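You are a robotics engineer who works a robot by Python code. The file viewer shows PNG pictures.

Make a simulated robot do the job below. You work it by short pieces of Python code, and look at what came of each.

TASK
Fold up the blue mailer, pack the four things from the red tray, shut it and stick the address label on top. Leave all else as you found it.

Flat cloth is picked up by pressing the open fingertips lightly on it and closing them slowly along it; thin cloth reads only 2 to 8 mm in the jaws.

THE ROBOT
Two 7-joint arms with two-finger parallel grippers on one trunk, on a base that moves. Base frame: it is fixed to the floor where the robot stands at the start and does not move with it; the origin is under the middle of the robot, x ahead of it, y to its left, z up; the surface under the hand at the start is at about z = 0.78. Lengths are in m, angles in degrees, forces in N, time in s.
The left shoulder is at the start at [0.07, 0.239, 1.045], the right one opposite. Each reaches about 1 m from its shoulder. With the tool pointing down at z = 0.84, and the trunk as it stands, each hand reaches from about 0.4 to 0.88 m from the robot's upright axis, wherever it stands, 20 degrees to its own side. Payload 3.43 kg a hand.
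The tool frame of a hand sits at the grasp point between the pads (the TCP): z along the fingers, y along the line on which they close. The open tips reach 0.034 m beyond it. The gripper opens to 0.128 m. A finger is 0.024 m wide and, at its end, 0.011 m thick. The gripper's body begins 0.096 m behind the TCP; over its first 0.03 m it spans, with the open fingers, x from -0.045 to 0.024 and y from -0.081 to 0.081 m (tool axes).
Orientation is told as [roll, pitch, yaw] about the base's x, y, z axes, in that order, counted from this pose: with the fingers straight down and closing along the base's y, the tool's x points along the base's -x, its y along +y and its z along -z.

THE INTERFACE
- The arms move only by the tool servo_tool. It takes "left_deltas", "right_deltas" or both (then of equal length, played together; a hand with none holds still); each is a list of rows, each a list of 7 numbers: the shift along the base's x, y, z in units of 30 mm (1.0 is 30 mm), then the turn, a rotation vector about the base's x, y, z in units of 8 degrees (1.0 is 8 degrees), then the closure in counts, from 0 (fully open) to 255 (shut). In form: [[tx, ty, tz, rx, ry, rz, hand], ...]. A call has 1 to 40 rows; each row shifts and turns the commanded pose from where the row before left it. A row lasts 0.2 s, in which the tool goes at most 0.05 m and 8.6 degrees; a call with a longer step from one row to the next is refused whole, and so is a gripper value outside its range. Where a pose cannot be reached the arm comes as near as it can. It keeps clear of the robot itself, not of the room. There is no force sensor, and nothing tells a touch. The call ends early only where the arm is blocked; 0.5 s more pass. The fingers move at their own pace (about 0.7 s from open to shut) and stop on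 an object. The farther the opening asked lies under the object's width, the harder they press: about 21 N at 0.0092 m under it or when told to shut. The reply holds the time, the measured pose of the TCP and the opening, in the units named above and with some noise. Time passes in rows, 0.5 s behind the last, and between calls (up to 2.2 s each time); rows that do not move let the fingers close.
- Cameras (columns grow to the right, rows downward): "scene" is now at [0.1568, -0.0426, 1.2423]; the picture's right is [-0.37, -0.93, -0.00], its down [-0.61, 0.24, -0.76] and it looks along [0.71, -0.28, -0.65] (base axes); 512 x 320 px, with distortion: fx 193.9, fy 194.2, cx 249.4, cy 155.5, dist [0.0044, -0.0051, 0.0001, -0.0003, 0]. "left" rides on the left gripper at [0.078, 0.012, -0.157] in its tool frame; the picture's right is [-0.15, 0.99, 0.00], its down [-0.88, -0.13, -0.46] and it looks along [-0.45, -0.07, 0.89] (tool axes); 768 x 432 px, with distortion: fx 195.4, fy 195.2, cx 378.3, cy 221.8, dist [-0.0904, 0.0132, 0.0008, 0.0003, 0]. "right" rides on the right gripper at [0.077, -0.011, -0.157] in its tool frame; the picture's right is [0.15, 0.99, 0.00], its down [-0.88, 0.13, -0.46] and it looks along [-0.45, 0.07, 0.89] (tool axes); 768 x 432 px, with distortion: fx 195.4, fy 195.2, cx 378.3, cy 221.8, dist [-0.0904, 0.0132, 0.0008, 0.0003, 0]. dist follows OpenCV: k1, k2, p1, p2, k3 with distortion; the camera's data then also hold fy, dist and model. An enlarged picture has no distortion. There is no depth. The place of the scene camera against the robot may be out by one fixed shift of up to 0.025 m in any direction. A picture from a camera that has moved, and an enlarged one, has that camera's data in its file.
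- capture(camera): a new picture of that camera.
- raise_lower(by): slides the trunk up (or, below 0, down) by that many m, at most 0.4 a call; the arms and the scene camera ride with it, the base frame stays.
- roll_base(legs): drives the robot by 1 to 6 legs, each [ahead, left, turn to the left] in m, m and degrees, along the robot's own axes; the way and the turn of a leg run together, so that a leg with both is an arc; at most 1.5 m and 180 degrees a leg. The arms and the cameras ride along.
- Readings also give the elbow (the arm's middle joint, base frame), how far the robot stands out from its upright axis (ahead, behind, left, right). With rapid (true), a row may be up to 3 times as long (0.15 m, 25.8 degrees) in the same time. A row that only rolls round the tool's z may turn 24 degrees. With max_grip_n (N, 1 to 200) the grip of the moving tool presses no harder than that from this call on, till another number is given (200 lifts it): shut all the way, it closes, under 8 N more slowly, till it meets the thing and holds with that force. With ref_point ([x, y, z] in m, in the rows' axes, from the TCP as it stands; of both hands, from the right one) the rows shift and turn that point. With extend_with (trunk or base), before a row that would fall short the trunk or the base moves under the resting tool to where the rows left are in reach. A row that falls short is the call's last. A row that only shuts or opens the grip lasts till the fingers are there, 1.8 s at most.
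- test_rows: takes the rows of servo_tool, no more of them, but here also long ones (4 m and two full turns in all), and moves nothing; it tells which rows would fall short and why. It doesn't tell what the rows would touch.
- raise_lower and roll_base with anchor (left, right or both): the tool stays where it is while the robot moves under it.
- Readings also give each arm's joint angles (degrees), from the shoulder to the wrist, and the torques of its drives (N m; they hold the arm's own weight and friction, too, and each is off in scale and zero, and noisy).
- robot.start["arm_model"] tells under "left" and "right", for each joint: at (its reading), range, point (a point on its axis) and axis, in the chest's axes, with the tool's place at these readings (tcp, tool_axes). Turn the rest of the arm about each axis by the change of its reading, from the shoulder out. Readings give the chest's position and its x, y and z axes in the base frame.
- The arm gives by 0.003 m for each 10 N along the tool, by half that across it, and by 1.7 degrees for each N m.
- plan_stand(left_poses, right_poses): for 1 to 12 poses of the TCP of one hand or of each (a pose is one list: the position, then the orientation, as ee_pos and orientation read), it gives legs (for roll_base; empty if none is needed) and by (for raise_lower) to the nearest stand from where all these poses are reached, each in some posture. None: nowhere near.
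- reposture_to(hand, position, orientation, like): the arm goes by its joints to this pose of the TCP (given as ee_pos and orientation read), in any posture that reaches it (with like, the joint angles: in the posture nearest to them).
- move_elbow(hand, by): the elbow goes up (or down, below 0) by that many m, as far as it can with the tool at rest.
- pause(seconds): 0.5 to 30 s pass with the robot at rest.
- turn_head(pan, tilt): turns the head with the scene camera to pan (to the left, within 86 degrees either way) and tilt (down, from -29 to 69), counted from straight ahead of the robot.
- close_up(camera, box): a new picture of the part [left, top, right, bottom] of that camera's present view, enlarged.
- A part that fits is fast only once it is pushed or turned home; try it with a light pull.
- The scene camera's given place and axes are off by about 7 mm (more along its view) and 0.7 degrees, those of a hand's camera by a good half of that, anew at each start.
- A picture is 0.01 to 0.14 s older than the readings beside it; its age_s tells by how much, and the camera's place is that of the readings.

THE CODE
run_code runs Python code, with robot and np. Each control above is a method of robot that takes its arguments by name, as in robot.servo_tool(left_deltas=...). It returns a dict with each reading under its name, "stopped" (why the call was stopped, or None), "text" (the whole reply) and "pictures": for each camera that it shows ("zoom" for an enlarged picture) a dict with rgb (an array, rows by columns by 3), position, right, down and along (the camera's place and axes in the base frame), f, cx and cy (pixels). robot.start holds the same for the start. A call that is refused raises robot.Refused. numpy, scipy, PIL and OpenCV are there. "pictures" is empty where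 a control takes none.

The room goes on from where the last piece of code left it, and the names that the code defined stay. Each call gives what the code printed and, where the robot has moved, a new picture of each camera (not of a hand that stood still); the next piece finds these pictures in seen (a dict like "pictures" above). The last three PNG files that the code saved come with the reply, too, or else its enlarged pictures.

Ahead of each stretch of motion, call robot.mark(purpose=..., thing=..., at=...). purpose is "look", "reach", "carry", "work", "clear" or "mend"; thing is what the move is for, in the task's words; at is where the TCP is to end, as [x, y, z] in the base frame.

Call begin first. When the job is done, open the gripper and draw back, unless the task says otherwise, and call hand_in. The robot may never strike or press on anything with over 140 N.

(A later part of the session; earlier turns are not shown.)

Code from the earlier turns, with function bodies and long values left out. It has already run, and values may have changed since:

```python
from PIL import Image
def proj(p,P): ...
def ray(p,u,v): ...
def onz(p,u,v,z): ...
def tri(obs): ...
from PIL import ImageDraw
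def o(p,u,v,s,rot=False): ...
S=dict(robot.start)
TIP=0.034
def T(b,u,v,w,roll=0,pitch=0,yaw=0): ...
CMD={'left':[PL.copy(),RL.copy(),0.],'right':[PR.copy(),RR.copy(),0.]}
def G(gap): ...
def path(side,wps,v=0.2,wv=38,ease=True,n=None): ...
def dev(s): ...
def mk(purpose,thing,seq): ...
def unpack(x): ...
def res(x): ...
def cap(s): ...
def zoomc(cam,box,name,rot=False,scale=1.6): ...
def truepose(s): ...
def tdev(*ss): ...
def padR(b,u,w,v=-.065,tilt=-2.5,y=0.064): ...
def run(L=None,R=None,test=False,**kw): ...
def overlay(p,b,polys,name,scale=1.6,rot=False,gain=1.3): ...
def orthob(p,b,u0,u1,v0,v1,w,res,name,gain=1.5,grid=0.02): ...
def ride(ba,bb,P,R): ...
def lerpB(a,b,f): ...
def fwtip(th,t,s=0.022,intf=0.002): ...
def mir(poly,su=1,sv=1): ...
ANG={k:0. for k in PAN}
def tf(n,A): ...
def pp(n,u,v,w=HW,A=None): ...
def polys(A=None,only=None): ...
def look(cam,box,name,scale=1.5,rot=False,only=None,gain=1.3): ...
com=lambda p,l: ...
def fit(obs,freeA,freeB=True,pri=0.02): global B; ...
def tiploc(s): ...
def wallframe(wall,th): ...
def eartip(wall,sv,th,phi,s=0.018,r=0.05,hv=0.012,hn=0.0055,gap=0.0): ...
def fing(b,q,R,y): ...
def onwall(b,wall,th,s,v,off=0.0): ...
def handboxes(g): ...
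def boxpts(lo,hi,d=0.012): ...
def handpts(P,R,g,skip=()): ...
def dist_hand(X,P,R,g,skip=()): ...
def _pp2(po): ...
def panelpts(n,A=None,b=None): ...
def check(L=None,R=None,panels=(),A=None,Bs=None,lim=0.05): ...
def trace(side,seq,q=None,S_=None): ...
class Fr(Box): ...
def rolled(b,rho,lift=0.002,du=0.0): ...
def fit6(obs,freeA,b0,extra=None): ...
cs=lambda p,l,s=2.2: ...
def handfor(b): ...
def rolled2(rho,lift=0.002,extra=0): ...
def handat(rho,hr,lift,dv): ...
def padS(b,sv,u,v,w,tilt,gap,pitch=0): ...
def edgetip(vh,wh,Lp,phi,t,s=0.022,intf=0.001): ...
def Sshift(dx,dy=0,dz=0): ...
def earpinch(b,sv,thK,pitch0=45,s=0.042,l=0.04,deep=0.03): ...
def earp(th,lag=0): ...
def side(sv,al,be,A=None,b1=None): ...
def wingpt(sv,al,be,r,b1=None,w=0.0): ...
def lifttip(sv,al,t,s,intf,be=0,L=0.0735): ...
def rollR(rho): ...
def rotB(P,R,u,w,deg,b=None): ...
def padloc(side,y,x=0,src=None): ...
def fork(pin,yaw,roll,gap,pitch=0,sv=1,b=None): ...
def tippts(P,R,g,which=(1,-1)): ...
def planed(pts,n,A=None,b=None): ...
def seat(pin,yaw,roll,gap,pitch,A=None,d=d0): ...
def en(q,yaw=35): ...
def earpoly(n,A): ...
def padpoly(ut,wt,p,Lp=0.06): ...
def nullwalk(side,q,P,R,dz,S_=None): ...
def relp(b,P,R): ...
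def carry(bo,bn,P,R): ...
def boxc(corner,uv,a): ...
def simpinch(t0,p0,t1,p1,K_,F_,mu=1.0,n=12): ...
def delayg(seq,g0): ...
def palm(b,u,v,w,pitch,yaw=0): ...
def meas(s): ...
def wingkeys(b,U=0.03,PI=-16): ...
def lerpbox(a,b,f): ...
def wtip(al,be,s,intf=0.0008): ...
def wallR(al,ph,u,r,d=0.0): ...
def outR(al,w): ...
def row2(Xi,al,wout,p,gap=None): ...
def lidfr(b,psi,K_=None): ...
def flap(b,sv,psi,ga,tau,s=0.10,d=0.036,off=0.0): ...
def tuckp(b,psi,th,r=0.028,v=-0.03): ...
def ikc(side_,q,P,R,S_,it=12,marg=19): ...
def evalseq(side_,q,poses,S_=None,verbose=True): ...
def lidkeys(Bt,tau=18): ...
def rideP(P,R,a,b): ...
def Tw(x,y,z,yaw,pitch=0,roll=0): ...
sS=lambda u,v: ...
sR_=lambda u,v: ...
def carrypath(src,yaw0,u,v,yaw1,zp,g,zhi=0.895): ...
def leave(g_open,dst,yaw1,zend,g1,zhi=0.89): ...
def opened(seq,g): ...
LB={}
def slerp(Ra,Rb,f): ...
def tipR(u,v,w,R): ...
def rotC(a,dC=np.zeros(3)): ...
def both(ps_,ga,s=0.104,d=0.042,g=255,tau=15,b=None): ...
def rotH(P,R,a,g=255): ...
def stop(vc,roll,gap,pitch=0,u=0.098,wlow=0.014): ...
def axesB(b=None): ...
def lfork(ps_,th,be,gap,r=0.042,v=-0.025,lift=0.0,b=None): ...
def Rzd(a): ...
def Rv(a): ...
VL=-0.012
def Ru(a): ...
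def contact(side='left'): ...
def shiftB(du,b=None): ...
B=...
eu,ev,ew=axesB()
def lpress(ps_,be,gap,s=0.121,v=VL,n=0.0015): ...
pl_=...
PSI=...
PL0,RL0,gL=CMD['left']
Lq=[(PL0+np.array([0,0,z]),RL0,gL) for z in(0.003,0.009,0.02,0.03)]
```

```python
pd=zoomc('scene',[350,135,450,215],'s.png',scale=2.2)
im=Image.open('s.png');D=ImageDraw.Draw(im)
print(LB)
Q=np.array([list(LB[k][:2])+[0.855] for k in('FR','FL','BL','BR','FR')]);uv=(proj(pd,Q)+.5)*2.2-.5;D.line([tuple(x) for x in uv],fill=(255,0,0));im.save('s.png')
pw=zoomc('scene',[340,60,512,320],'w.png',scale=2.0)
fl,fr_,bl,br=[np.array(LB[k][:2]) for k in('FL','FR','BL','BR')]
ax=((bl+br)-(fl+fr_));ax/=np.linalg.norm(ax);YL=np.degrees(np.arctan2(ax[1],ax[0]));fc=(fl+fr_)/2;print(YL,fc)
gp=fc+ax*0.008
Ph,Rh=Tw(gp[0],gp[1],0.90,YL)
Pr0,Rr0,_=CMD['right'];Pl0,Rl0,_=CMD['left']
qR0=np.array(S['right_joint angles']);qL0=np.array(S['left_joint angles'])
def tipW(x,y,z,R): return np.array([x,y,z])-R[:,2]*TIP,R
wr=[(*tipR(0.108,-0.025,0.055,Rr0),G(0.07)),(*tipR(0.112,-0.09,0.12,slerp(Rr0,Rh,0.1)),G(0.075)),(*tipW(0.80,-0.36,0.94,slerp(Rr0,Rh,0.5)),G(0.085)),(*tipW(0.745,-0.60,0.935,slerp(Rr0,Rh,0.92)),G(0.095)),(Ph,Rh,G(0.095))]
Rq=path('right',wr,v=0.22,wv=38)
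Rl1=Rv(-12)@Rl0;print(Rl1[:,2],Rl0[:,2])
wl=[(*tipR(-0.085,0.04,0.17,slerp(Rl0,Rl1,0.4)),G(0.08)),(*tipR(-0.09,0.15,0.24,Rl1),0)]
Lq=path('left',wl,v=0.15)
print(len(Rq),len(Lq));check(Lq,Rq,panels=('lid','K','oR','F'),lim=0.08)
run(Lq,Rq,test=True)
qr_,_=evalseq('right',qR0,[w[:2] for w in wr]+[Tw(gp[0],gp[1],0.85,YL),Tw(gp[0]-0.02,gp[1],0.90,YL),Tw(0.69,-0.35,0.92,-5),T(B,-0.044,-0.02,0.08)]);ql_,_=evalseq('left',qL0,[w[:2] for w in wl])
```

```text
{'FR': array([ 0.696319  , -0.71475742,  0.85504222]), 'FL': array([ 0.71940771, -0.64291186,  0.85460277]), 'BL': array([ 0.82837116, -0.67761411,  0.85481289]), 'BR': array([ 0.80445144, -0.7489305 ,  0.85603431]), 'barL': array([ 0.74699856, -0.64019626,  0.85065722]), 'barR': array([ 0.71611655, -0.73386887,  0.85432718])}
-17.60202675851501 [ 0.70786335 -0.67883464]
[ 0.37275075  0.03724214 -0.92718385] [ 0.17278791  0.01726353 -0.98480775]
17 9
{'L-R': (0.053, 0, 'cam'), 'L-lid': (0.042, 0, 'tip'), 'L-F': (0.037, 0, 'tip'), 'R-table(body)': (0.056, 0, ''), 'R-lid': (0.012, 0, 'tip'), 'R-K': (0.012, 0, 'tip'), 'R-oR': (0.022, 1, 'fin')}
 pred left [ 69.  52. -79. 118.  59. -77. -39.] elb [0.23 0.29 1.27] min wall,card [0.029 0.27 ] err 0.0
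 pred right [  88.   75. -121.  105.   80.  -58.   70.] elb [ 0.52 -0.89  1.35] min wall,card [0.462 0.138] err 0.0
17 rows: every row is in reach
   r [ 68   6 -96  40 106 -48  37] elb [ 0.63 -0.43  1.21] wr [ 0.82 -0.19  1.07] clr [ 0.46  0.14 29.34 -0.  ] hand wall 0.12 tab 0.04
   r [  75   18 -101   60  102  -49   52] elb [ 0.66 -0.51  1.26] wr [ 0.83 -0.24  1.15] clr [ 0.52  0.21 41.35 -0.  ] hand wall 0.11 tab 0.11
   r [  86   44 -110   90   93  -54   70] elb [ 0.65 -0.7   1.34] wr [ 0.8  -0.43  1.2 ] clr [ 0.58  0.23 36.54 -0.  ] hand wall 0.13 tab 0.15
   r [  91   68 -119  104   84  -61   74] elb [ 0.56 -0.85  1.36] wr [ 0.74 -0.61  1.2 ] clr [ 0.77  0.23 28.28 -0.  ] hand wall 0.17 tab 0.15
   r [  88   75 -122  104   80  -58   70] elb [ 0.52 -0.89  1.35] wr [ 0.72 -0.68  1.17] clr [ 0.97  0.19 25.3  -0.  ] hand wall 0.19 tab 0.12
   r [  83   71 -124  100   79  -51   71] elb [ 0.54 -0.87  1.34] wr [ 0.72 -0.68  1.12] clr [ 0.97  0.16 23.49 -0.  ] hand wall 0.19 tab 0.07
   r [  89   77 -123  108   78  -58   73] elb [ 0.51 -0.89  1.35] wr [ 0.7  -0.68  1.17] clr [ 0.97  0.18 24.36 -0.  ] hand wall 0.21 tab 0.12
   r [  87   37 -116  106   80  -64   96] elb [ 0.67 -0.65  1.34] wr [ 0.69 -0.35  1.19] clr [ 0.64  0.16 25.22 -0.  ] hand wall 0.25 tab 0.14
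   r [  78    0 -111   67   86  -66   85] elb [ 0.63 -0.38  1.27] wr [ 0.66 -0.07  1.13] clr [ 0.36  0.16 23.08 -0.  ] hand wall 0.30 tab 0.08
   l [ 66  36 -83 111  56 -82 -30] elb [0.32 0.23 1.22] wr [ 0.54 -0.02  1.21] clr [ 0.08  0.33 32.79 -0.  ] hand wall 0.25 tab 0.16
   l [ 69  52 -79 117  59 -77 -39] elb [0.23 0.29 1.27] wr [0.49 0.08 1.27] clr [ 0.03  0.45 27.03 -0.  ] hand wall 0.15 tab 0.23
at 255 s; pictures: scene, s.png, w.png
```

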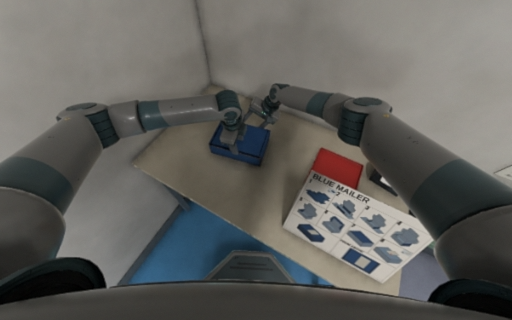

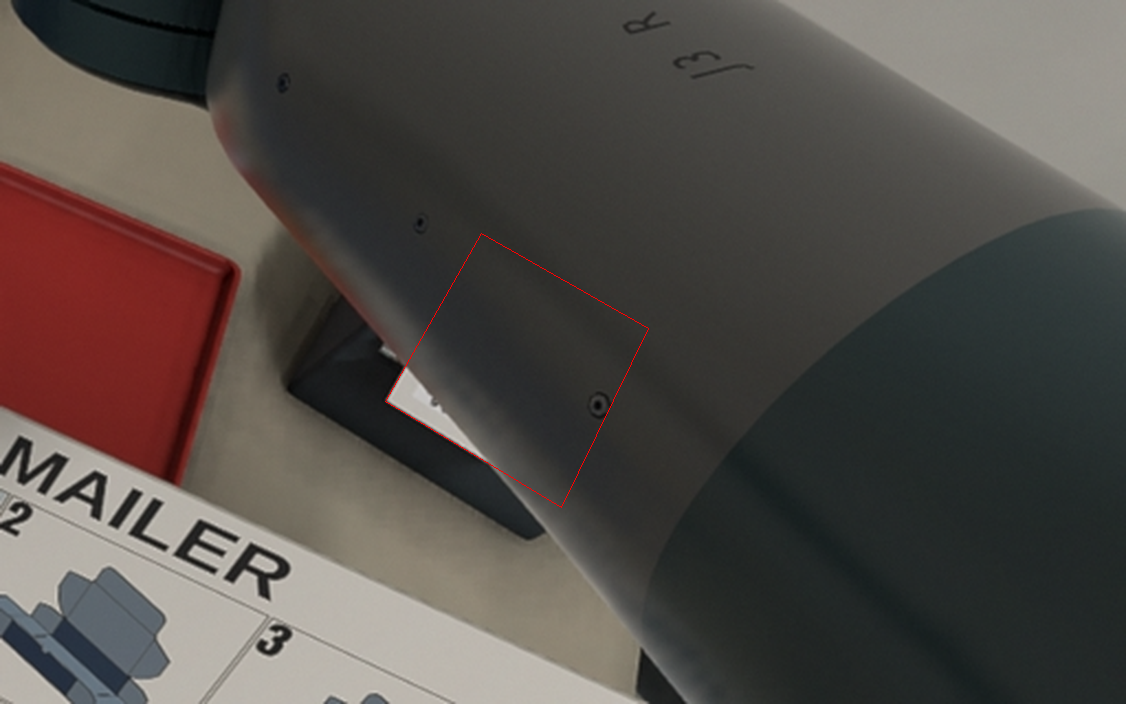

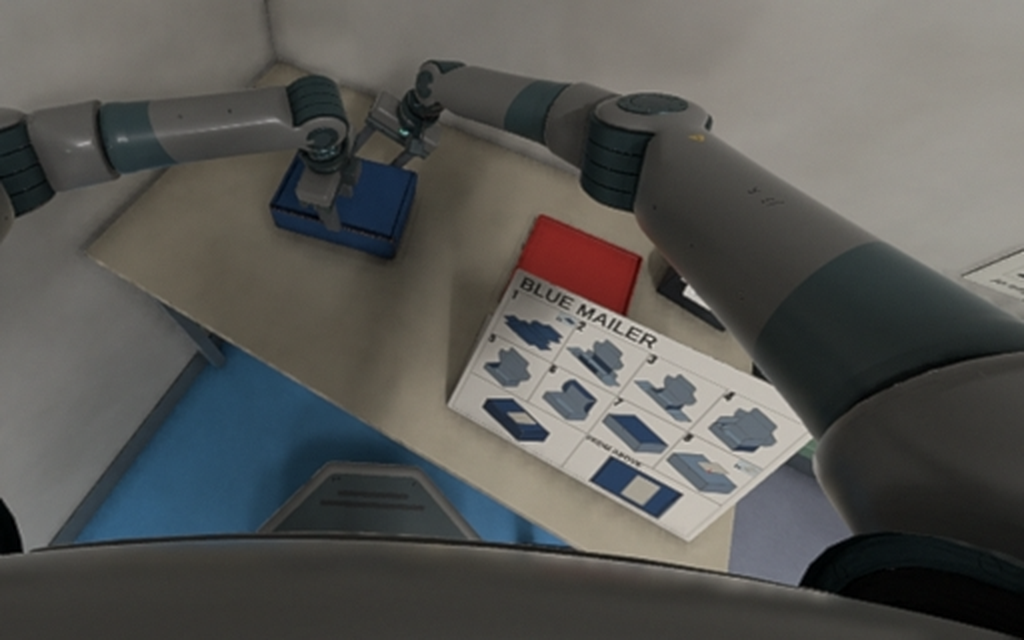

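```python
for u,v,w,R_ in((-0.02,0.14,0.23,Rl0),(-0.04,0.14,0.22,Rzd(15)@Ru(8)@Rl0),(-0.05,0.15,0.21,Ru(15)@Rl0),(-0.06,0.16,0.20,Ru(22)@Rl0)):
    P,R=tipR(u,v,w,R_);print(u,v,w,R[:,2].round(2))
    evalseq('left',qL0,[(P,R)])
    print('   to R at box',dist_hand(handpts(P,R,0),*T(B,-0.044,-0.02,0.08),G(0.09)),dist_hand(handpts(P,R,0),*T(B,0.045,-0.02,0.12),G(0.04)))
```

```text
-0.02 0.14 0.23 [ 0.17  0.02 -0.98]
   l [ 74  38 -79  93  71 -83 -51] elb [0.32 0.24 1.28] wr [0.62 0.08 1.28] clr [ 0.07  0.36 31.62 -0.  ] hand wall 0.14 tab 0.23
   to R at box (np.float64(0.06866463174635493), 'body') (np.float64(0.06699999999999996), 'body')
-0.04 0.14 0.22 [ 0.11  0.19 -0.98]
   l [ 73  35 -81  97  63 -93 -30] elb [0.34 0.23 1.27] wr [0.61 0.03 1.26] clr [ 0.08  0.33 22.44 -0.  ] hand wall 0.18 tab 0.21
   to R at box (np.float64(0.03356105144269531), 'flange') (np.float64(0.05185344121901947), 'flange')
-0.05 0.15 0.21 [ 0.15  0.27 -0.95]
   l [ 74  37 -86 101  59 -92 -41] elb [0.33 0.23 1.27] wr [0.59 0.02 1.25] clr [ 0.08  0.32 23.29 -0.  ] hand wall 0.18 tab 0.20
   to R at box (np.float64(0.03143381250832508), 'flange') (np.float64(0.043215234487051654), 'body')
-0.06 0.16 0.2 [ 0.14  0.38 -0.91]
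   l [ 74  35 -90 102  54 -96 -38] elb [0.34 0.23 1.27] wr [0.59 0.   1.23] clr [ 0.08  0.31 19.44 -0.  ] hand wall 0.20 tab 0.19
   to R at box (np.float64(0.00964236333643928), 'flange') (np.float64(0.03277526400749427), 'body')
at 255 s; pictures: none, as the robot has not moved
```

```python
wl=[(*tipR(-0.055,0.04,0.17,Rl0),G(0.085)),(*tipR(-0.012,0.143,0.23,Rl0),0)]
Lq=path('left',wl,v=0.15)
check(Lq,Rq,panels=('lid',),lim=0.07)
if run(Lq,Rq,test=True):
    mk('reach','address label',Rq);run(Lq,Rq)
pr=zoomc('right',[250,120,520,330],'r.png',scale=1.5)
ps=zoomc('scene',[350,135,450,215],'s.png',scale=2.2)
pl=look('left',[250,90,520,300],'l.png',scale=1.5,gain=2.0,only=['K','lid','F'])
```

```text
{'L-R': (0.052, 0, 'cam'), 'L-lid': (0.04, 0, 'tip'), 'R-table(body)': (0.056, 0, ''), 'R-lid': (0.012, 0, 'tip')}
 pred left [ 74.  38. -79.  92.  71. -84. -52.] elb [0.32 0.24 1.28] min wall,card [0.069 0.271] err 0.0
 pred right [  88.   75. -121.  105.   80.  -58.   70.] elb [ 0.52 -0.89  1.35] min wall,card [0.462 0.138] err 0.0
17 rows: every row is in reach
left at [0.6676, 0.0915, 1.0447] dev mm [0.2 0.2 0.2] rot [-0.1  0.1  0.1] gap 0.1282 q [74, 38, -79, 92, 71, -83, -52] elb [0.32 0.24 1.28]
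right at [0.7161, -0.684, 0.9358] dev mm [ 0.6 -2.7  1.8] rot [-0.   0.  -0.1] gap 0.0941 q [88, 75, -121, 105, 80, -58, 70] elb [ 0.51 -0.89  1.35]
at 260 s; pictures: scene, right, left, r.png, s.png, l.png
```

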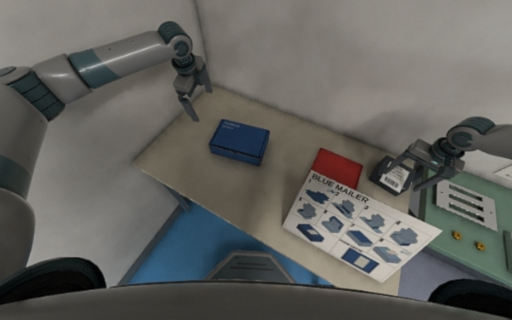

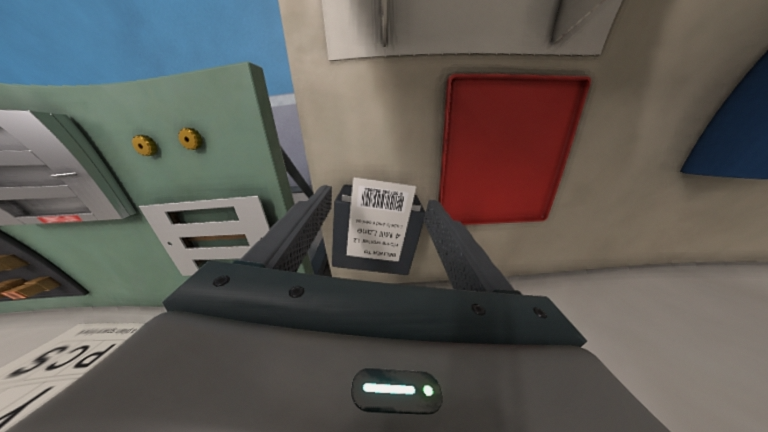

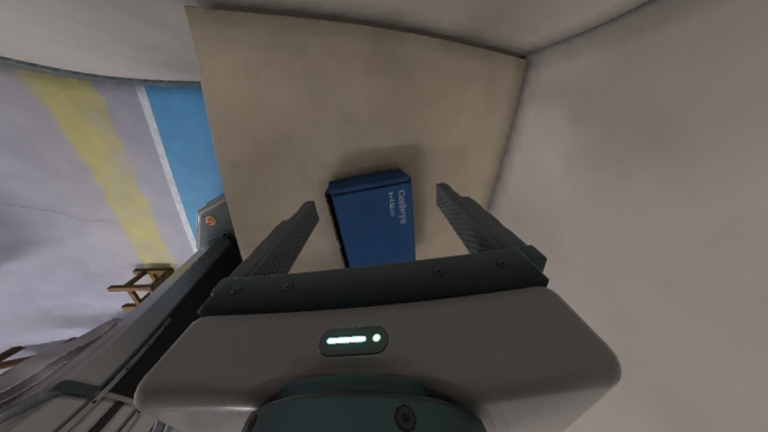

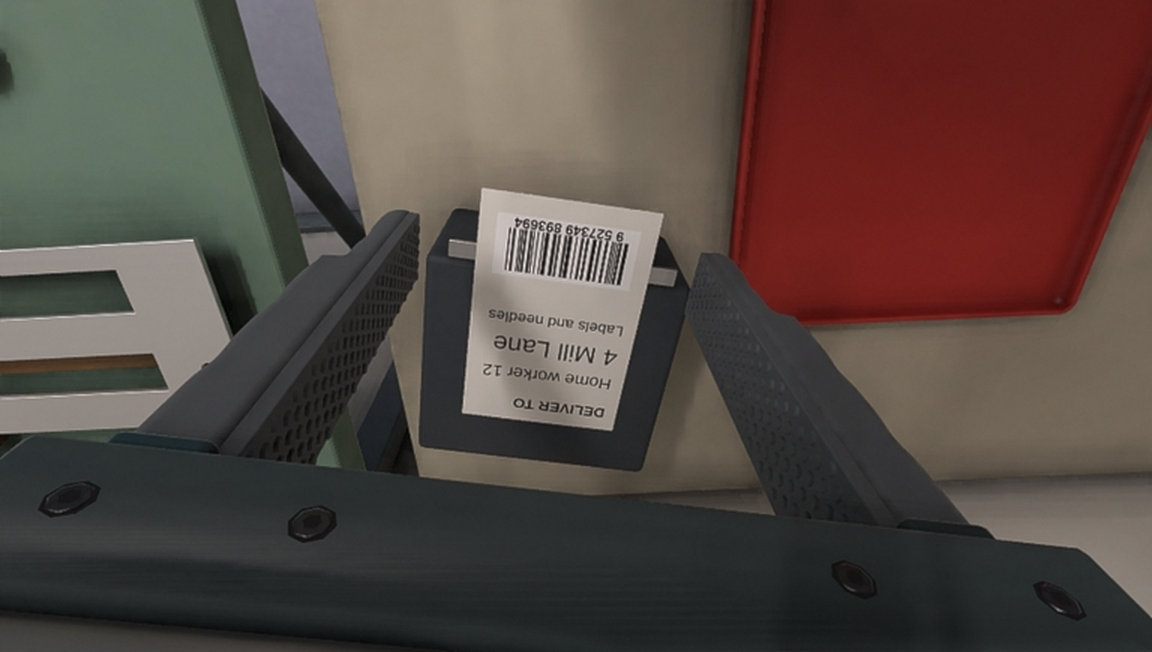

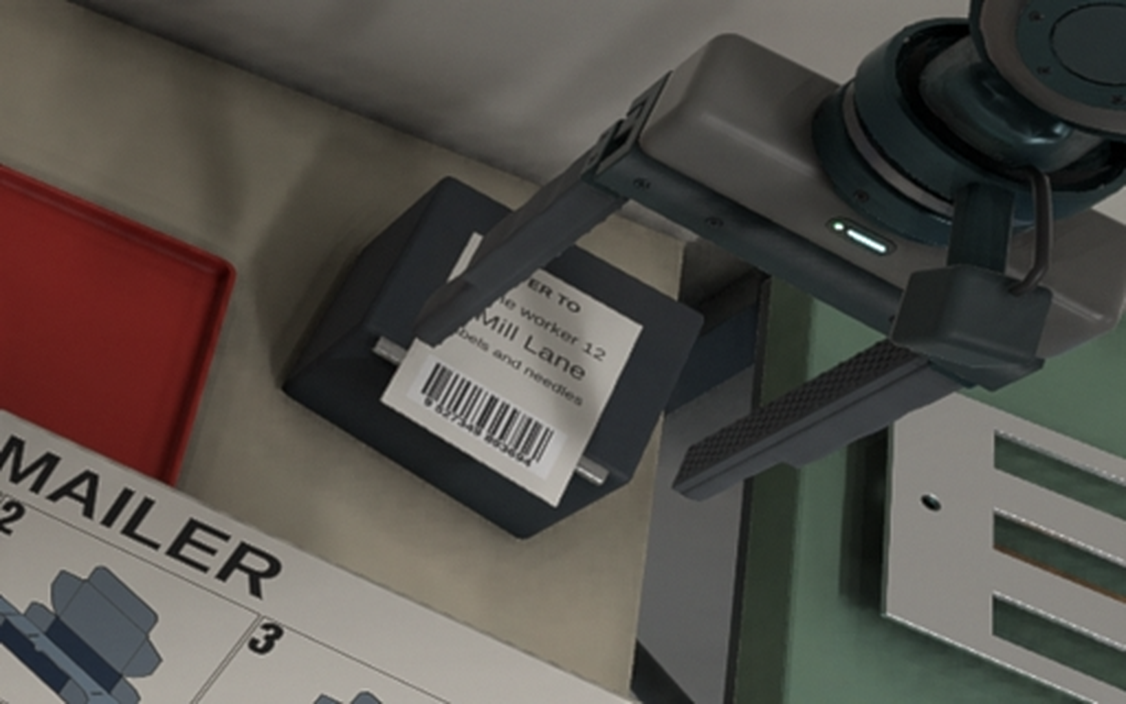

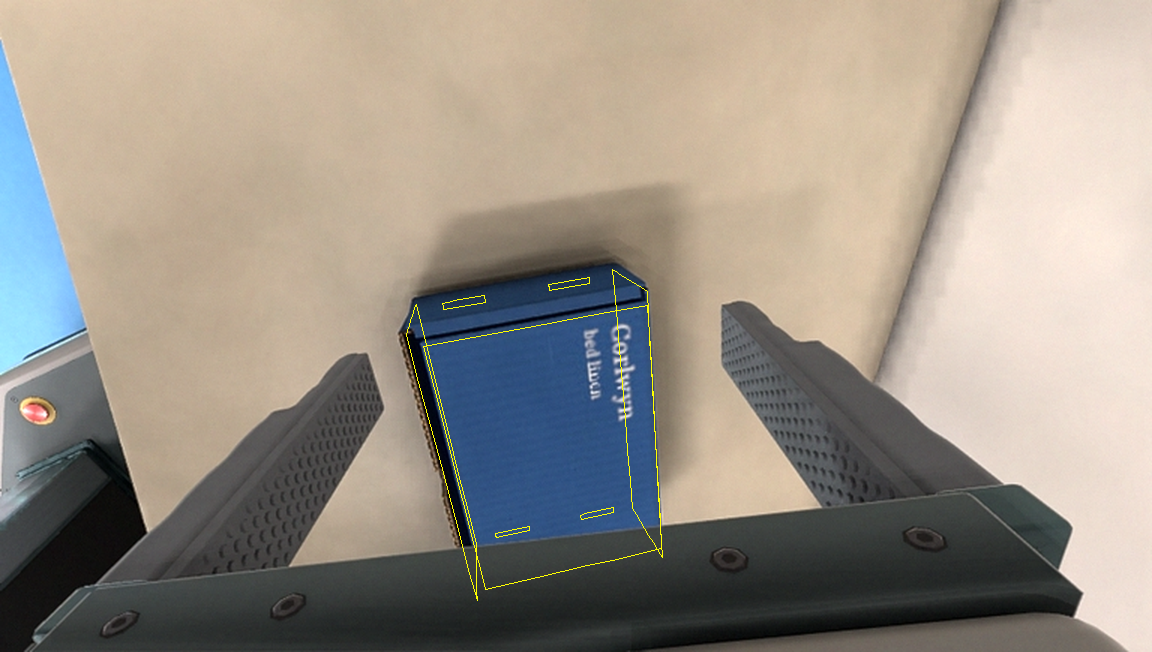

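```python
L2={}
for k,a,b in(('FR',(482,188),(558,506)),('FL',(663,213),(381,401)),('BL',(612,430),(475,233)),('BR',(462,414),(643,326)),('barR',(449,239),(601,485)),('barL',(677,269),(373,351))):
    X,e=tri([o(pr,*a,1.5),o(ps,*b,2.2)]);L2[k]=X;print(k,X.round(4),np.round(e,4),LB[k].round(4),onz(*o(pr,*a,1.5),0.855).round(4))
P,R=meas('right')
for k,a in(('FR',(482,188)),('FL',(663,213)),('BL',(612,430)),('BR',(462,414)),('barR',(449,239)),('barL',(677,269))):
    print(k,((onz(*o(pr,*a,1.5),0.855 if k[0]!='b' else 0.853)-P)@R).round(4))
# finger tips as seen vs. model
for y in(-1,1):
    for x in(0.012,-0.012): print(y,x,((proj(pr,P+R@np.array([x,y*S['right_finger_gap']/2,TIP]))+.5)*1.5-.5).round(0))
pz=zoomc('right',[325,165,435,225],'r.png',scale=1.5)
pz2=zoomc('scene',[376,165,412,197],'s.png',scale=2.2)
```

```text
FR [ 0.6944 -0.7132  0.8592] [0.0001 0.0001] [ 0.6963 -0.7148  0.855 ] [ 0.6955 -0.7139  0.855 ]
FL [ 0.7172 -0.6417  0.8583] [0.0001 0.0001] [ 0.7194 -0.6429  0.8546] [ 0.7183 -0.6413  0.855 ]
BL [ 0.8261 -0.6759  0.8579] [0. 0.] [ 0.8284 -0.6776  0.8548] [ 0.8285 -0.6759  0.855 ]
BR [ 0.8068 -0.7498  0.8537] [0. 0.] [ 0.8045 -0.7489  0.856 ] [ 0.806  -0.7494  0.855 ]
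barR [ 0.7149 -0.7326  0.8547] [0.0002 0.0002] [ 0.7161 -0.7339  0.8543] [ 0.7146 -0.7327  0.855 ]
barL [ 0.7437 -0.6375  0.8564] [0.0003 0.0003] [ 0.747  -0.6402  0.8507] [ 0.7446 -0.6372  0.855 ]
FR [ 0.0106 -0.0347  0.0808]
FL [0.0109 0.0413 0.0808]
BL [-0.1046  0.0419  0.0808]
BR [-0.1055 -0.035   0.0808]
barR [-0.0142 -0.0472  0.0828]
barL [-0.0137  0.0539  0.0828]
-1 0.012 [[430. 214.]]
-1 -0.012 [[427. 280.]]
1 0.012 [[703. 252.]]
1 -0.012 [[686. 314.]]
at 260 s; pictures: r.png, s.png
```

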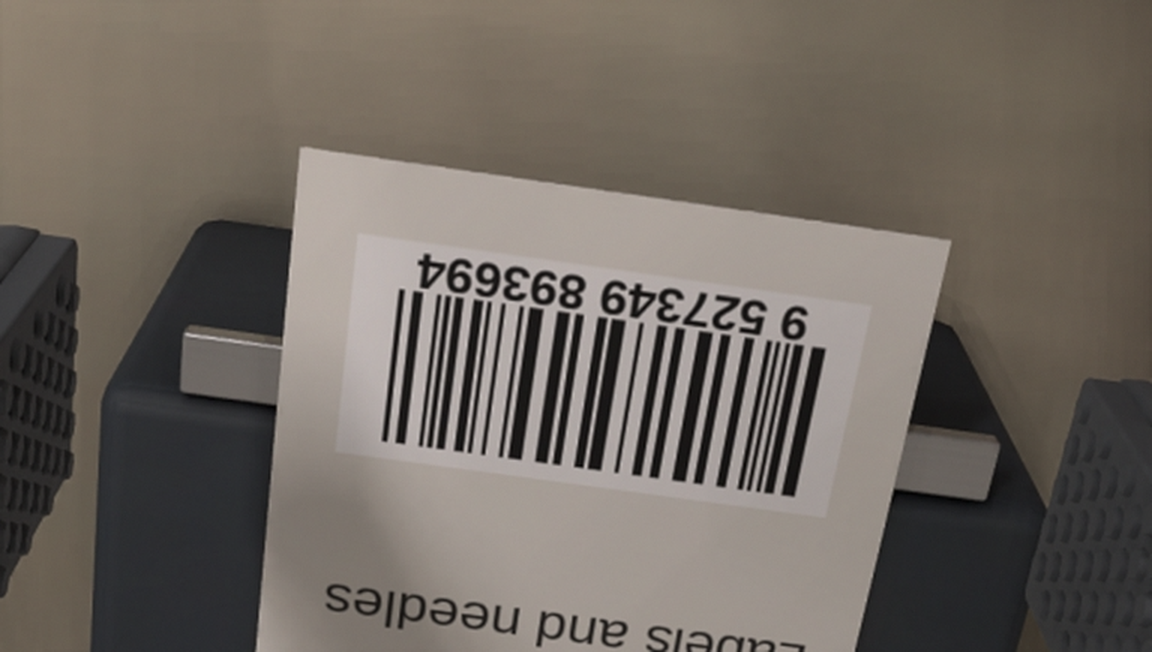

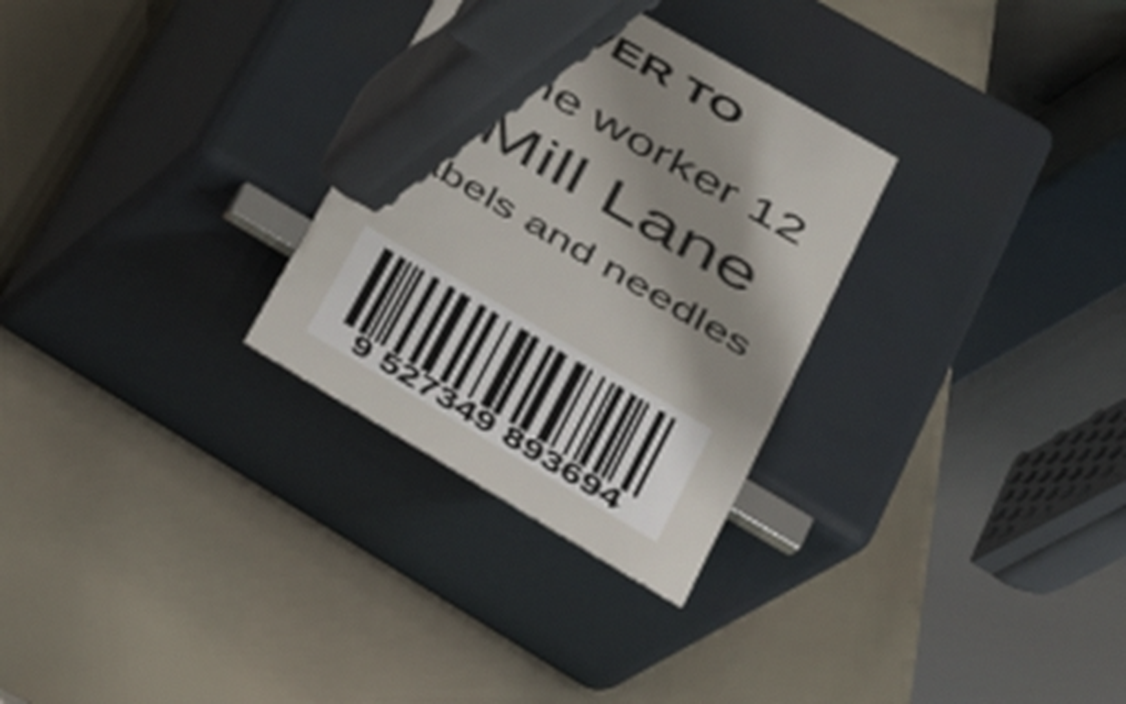

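```python
Pm,Rm_=meas('right');Pc,Rc,gc=CMD['right']
cl=[onz(*o(pz,*a,1.5),0.8565) for a in((303,148),(950,241))]
print([((c-Pm)@Rm_).round(4) for c in cl])
def onplane(ob,P,R,zt):
    p,u,v=ob;d=ray(p,u,v);t=(zt-(p['position']-P)@R[:,2])/(d@R[:,2]);return (p['position']+t*d-P)@R
ft=[onplane(o(pz,*a,1.5),Pm,Rm_,TIP) for a in((77,238),(1085,380))];print(ft,S['right_finger_gap'])
ctr=(cl[0]+cl[1])/2+Rm_[:,1]*(-(ft[0][1]+ft[1][1])/2)*0.7
gp3=ctr-Rm_[:,0]*0.007
Pg,Rg=Tw(gp3[0],gp3[1],0.8505,YL);print(Pg,Pg-Pc)
Rq=path('right',[(Pg+np.array([0,0,0.02]),Rg,G(0.094)),(Pg,Rg,G(0.09))],v=0.09)
if run(None,Rq,test=True):
    mk('reach','address label',Rq);run(None,Rq)
pz=zoomc('right',[315,160,445,240],'r.png',scale=1.5)
pz2=zoomc('scene',[372,160,416,200],'s.png',scale=2.2)
```

```text
[array([ 0.0109, -0.0343,  0.0793]), array([0.0108, 0.0413, 0.0793])]
[array([ 0.01182701, -0.05040669,  0.034     ]), array([0.01160258, 0.04640583, 0.034     ])] 0.0941
[ 0.71390831 -0.67818475  0.8845    ] [-0.00158048  0.00306912 -0.0495    ]
 pred right [  83.   71. -123.  101.   78.  -52.   72.] elb [ 0.53 -0.87  1.34] min wall,card [0.964 0.162] err 0.0
4 rows: every row is in reach
right at [0.7143, -0.6794, 0.8836] dev mm [ 0.4 -1.2 -0.9] rot [-0.1  0.1  0. ] gap 0.0901 q [82, 71, -122, 101, 78, -52, 72] elb [ 0.54 -0.88  1.34]
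at 262 s; pictures: scene, right, r.png, s.png
```

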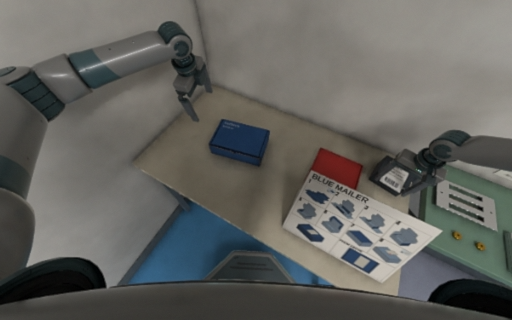

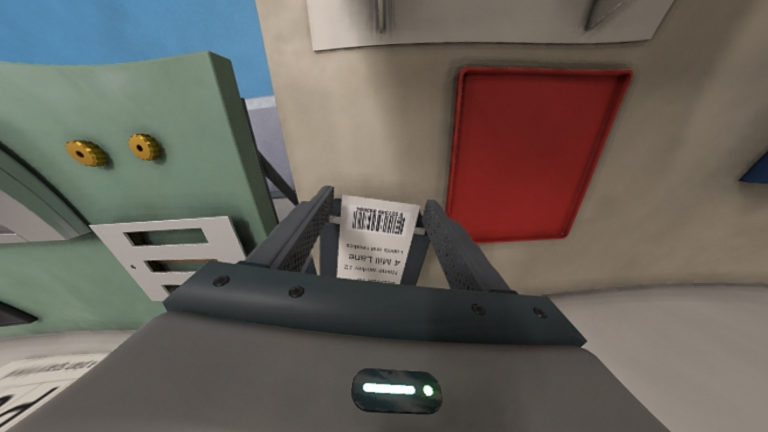

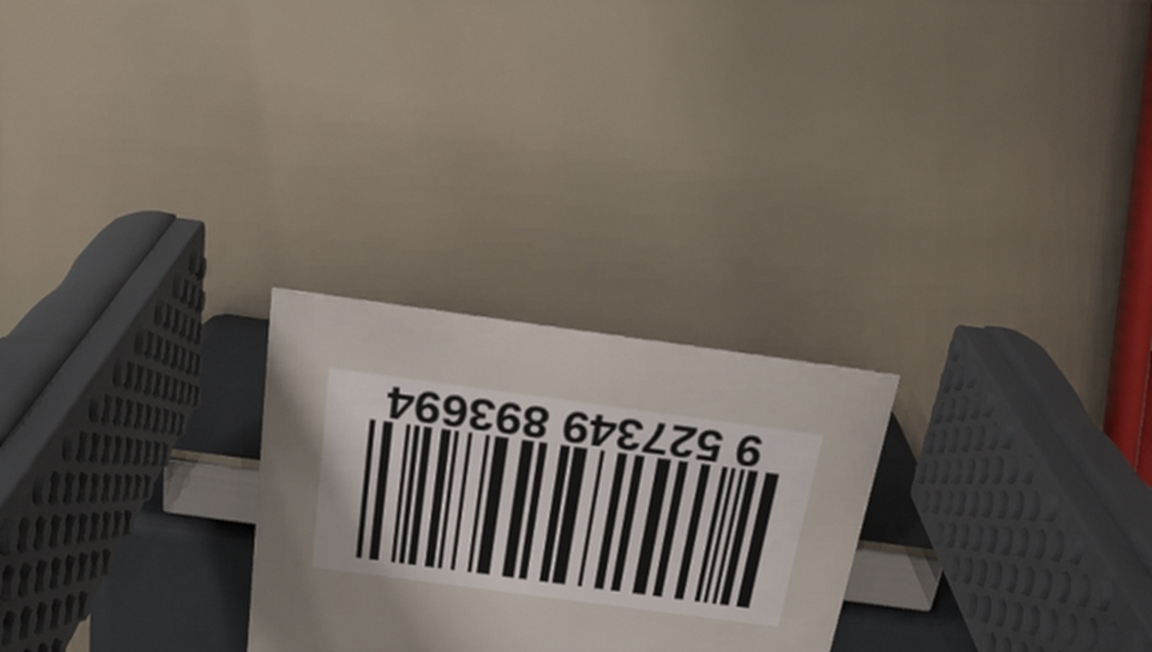

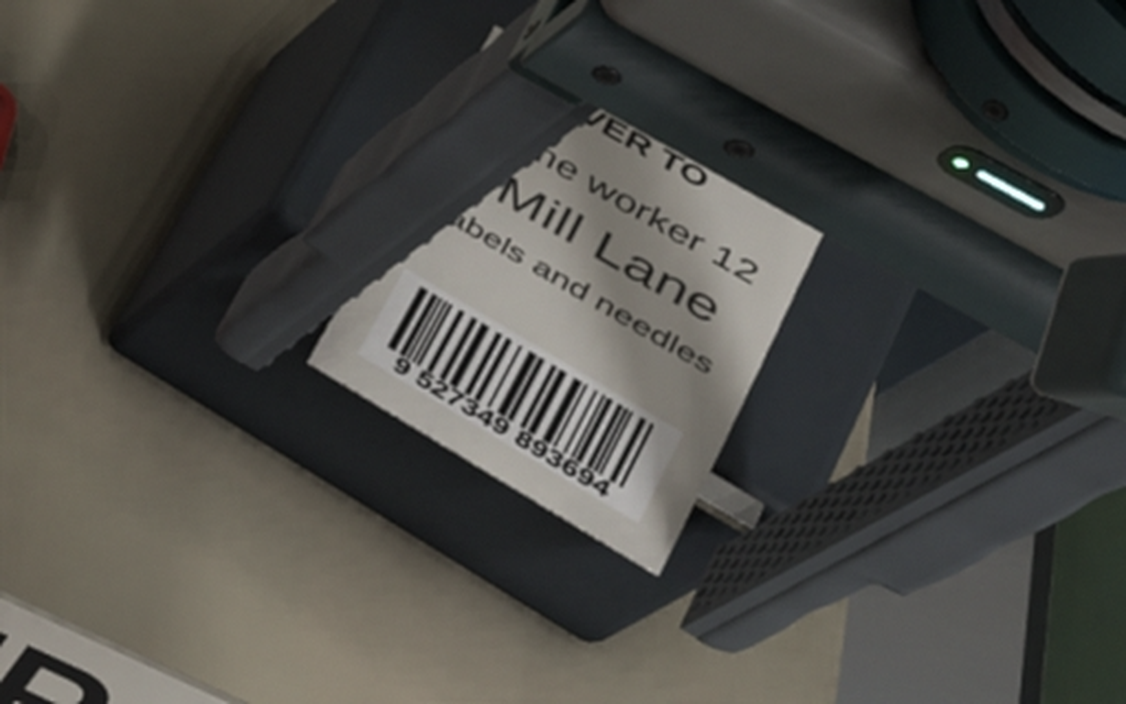

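```python
Pm2,Rm2=meas('right')
ft=[onplane(o(pz,*a,1.5),Pm2,Rm2,TIP) for a in((204,222),(957,327))];print(ft)
for zt in(0.026,0.028,0.030,0.032,0.034):
    c=[onplane(o(pz,*a,1.5),Pm2,Rm2,zt) for a in((273,288),(899,376))];print(zt,np.round(c,4),np.linalg.norm(c[0]-c[1]).round(4))
for a,b in(((273,288),(482,188)),((899,376),(663,213))):
    X,e=tri([o(pz,*a,1.5),o(pr,*b,1.5)]);print(X.round(4),((X-Pm2)@Rm2).round(4),e)
for a,b in(((273,288),(657,575)),((899,376),(306,362)),((204,222),(682,627)),((957,327),(262,370))):
    X,e=tri([o(pz,*a,1.5),o(pz2,*b,2.2)]);print(X.round(4),((X-Pm2)@Rm2).round(4),e)
```

```text
[array([ 0.01228969, -0.04820317,  0.034     ]), array([0.01202703, 0.04454163, 0.034     ])]
0.026 [[ 0.0081 -0.0384  0.026 ]
 [ 0.0077  0.0367  0.026 ]] 0.0751
0.028 [[ 0.0074 -0.0387  0.028 ]
 [ 0.0069  0.0373  0.028 ]] 0.076
0.03 [[ 0.0066 -0.039   0.03  ]
 [ 0.0061  0.0378  0.03  ]] 0.0768
0.032 [[ 0.0059 -0.0393  0.032 ]
 [ 0.0054  0.0384  0.032 ]] 0.0777
0.034 [[ 0.0051 -0.0395  0.034 ]
 [ 0.0046  0.039   0.034 ]] 0.0785
[ 0.6945 -0.7133  0.8588] [ 0.0085 -0.0382  0.0249] [3.8034340140624056e-05, 3.80343401406798e-05]
[ 0.7157 -0.6427  0.8627] [0.0097 0.0354 0.0208] [0.00026068890482094974, 0.0002606889048207834]
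[ 0.6951 -0.7137  0.8571] [ 0.0079 -0.0384  0.0266] [6.852914051763322e-05, 6.852914051762485e-05]
[ 0.7182 -0.6421  0.8573] [0.0075 0.0368 0.0262] [5.833955434384982e-05, 5.833955434389772e-05]
[ 0.6868 -0.7205  0.8539] [ 0.0137 -0.0474  0.0298] [1.3646800840559657e-05, 1.3646800840677572e-05]
[ 0.714  -0.6344  0.8551] [0.0139 0.0428 0.0285] [4.8020650855856065e-05, 4.802065085603144e-05]
at 262 s; pictures: none, as the robot has not moved
```

```python
Pc,Rc,gc=CMD['right']
P1=Pc+Rc[:,1]*0.001+np.array([0,0,-0.0005])
Rq=[(P1,Rc,G(0.082)),(P1,Rc,G(0.069)),(P1,Rc,G(0.069)),(P1,Rc,G(0.069))]
mk('reach','address label',Rq);r=run(None,Rq,max_grip_n=6)
pz=zoomc('right',[315,160,445,290],'r.png',scale=1.5)
pz2=zoomc('scene',[372,160,416,200],'s.png',scale=2.2)
```

```text
right at [0.7145, -0.6781, 0.8839] dev mm [ 0.3 -0.9 -0.1] rot [-0.3  0.1  0.1] gap 0.0757 q [81, 71, -121, 101, 78, -52, 72] elb [ 0.53 -0.87  1.33]
at 263 s; pictures: scene, right, r.png, s.png
```

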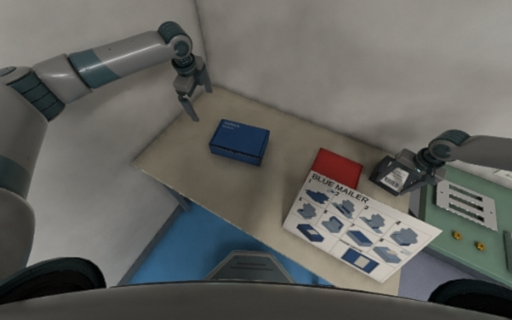

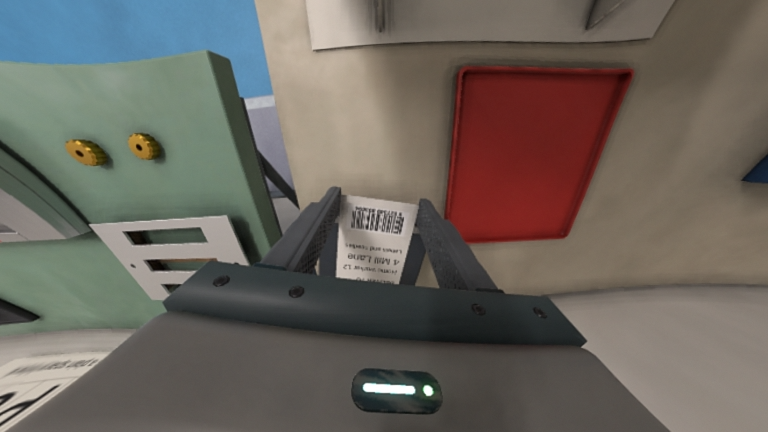

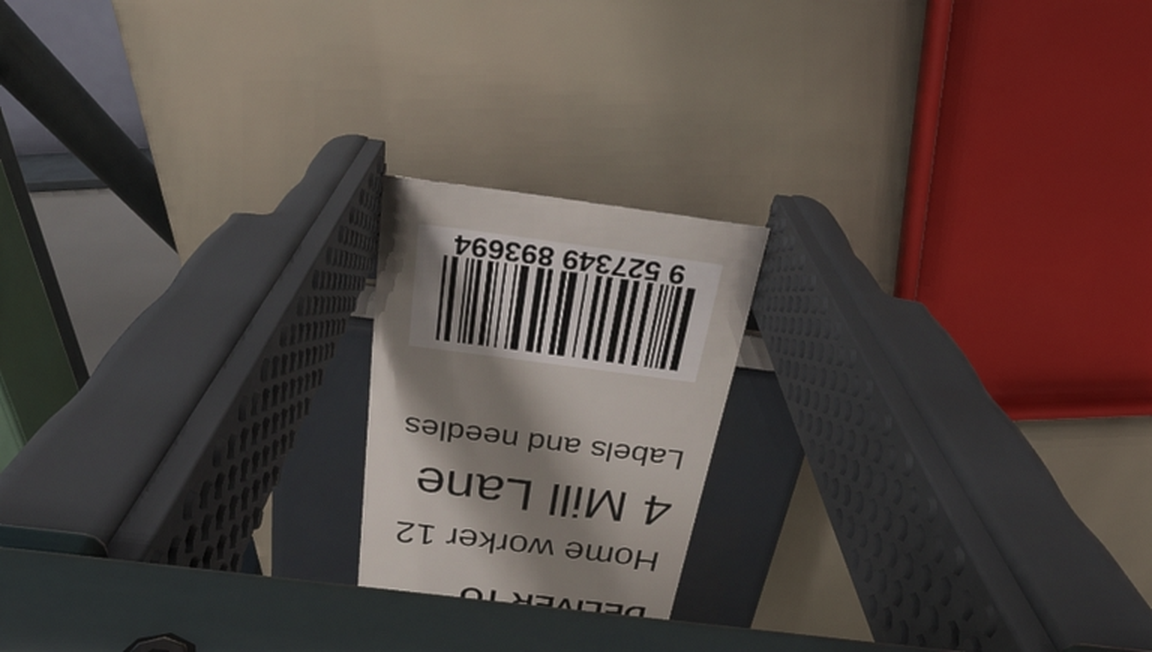

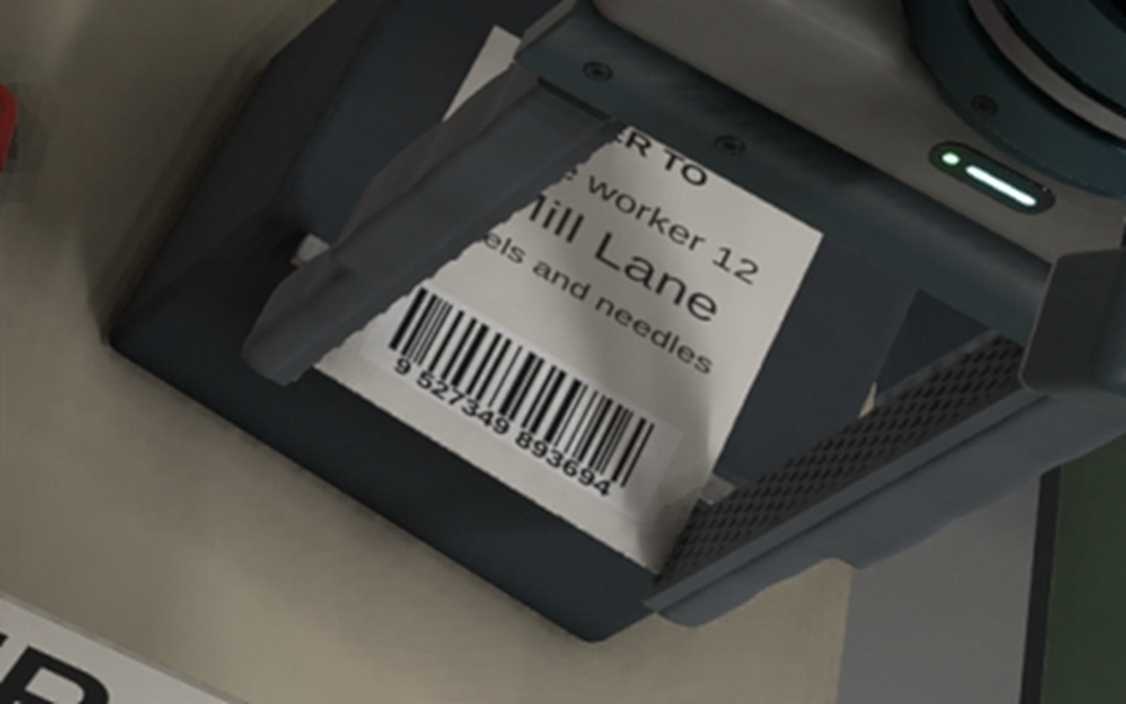

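```python
Pc,Rc,gc=CMD['right']
Rq=[(Pc+Rc[:,0]*a+np.array([0,0,b]),Rc,gc) for a,b in((0.002,0.0),(0.006,0.001),(0.012,0.003),(0.017,0.007))]
mk('work','address label',Rq);r=run(None,Rq)
pz=zoomc('right',[315,160,445,290],'r.png',scale=1.5)
pz2=zoomc('scene',[372,160,416,200],'s.png',scale=2.2)
```

```text
right at [0.6988, -0.6704, 0.8905] dev mm [ 0.8  1.7 -0.5] rot [-0.2  0.1  0. ] gap 0.0693 q [82, 73, -121, 105, 75, -53, 75] elb [ 0.53 -0.88  1.34]
at 265 s; pictures: scene, right, r.png, s.png
```

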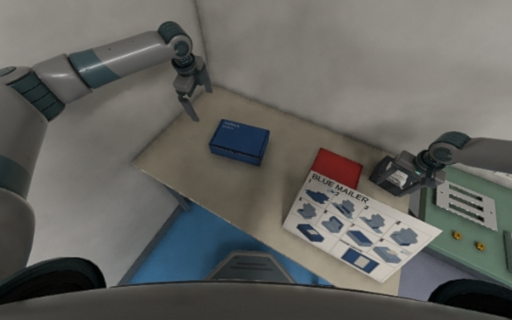

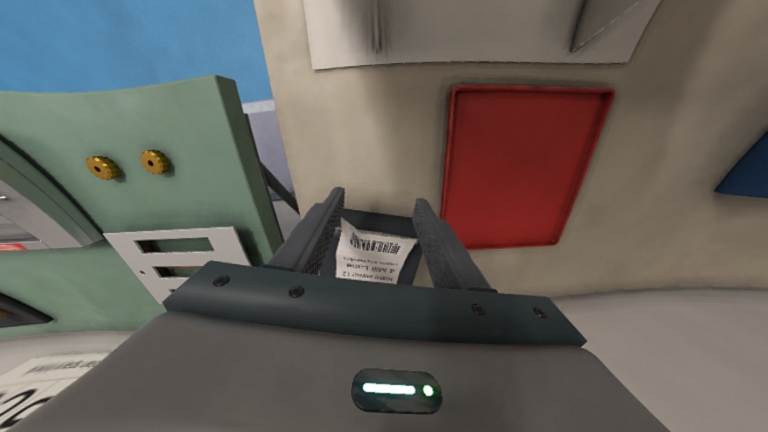

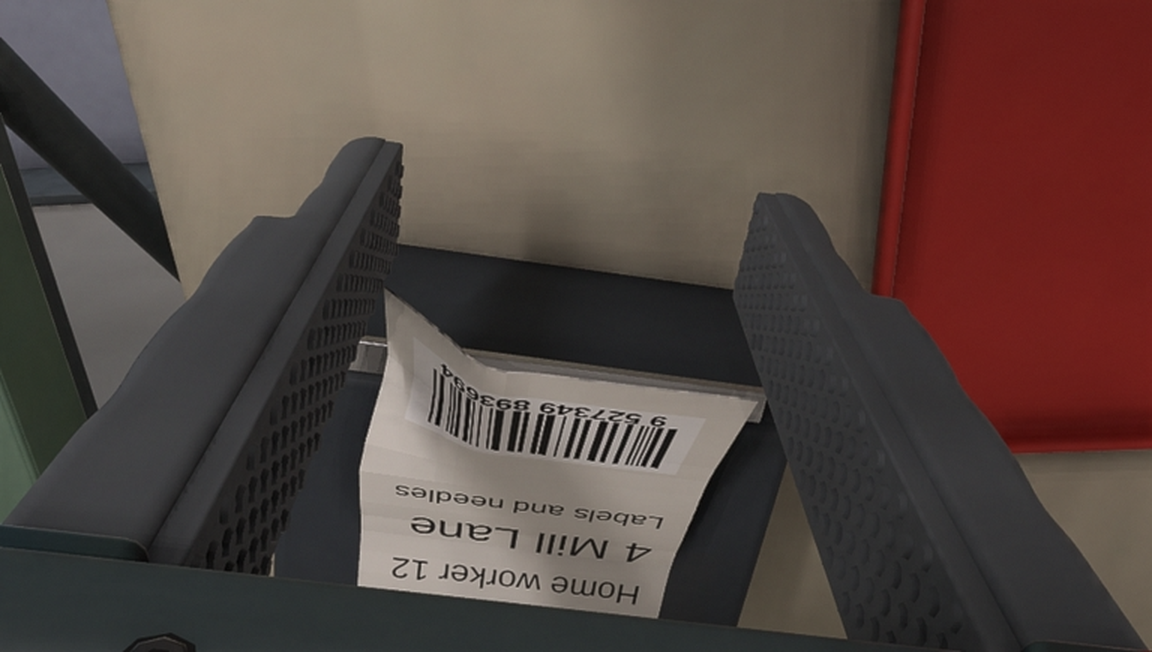

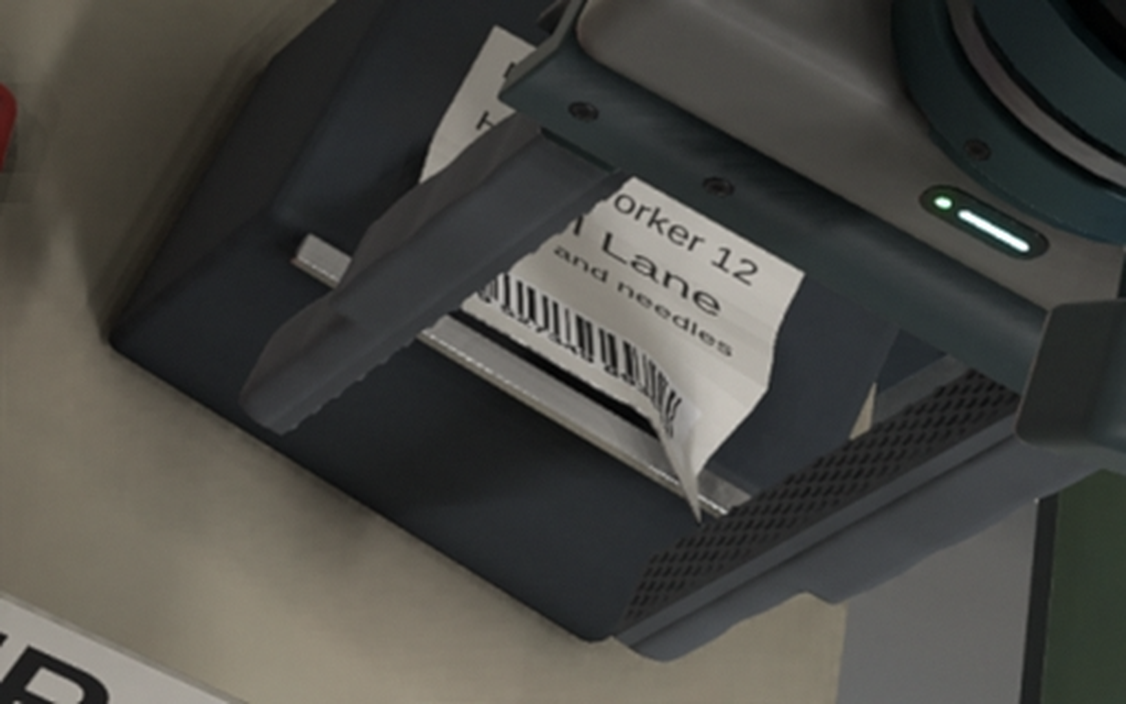

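```python
pa=zoomc('right',[325,195,430,285],'r.png',scale=1.5)
pb=zoomc('scene',[380,163,412,191],'s.png',scale=2.2)
pc=robot.capture(camera='left')['pictures']
print(pc.keys())
```

```text
dict_keys(['left'])
at 265 s; pictures: r.png, s.png
```

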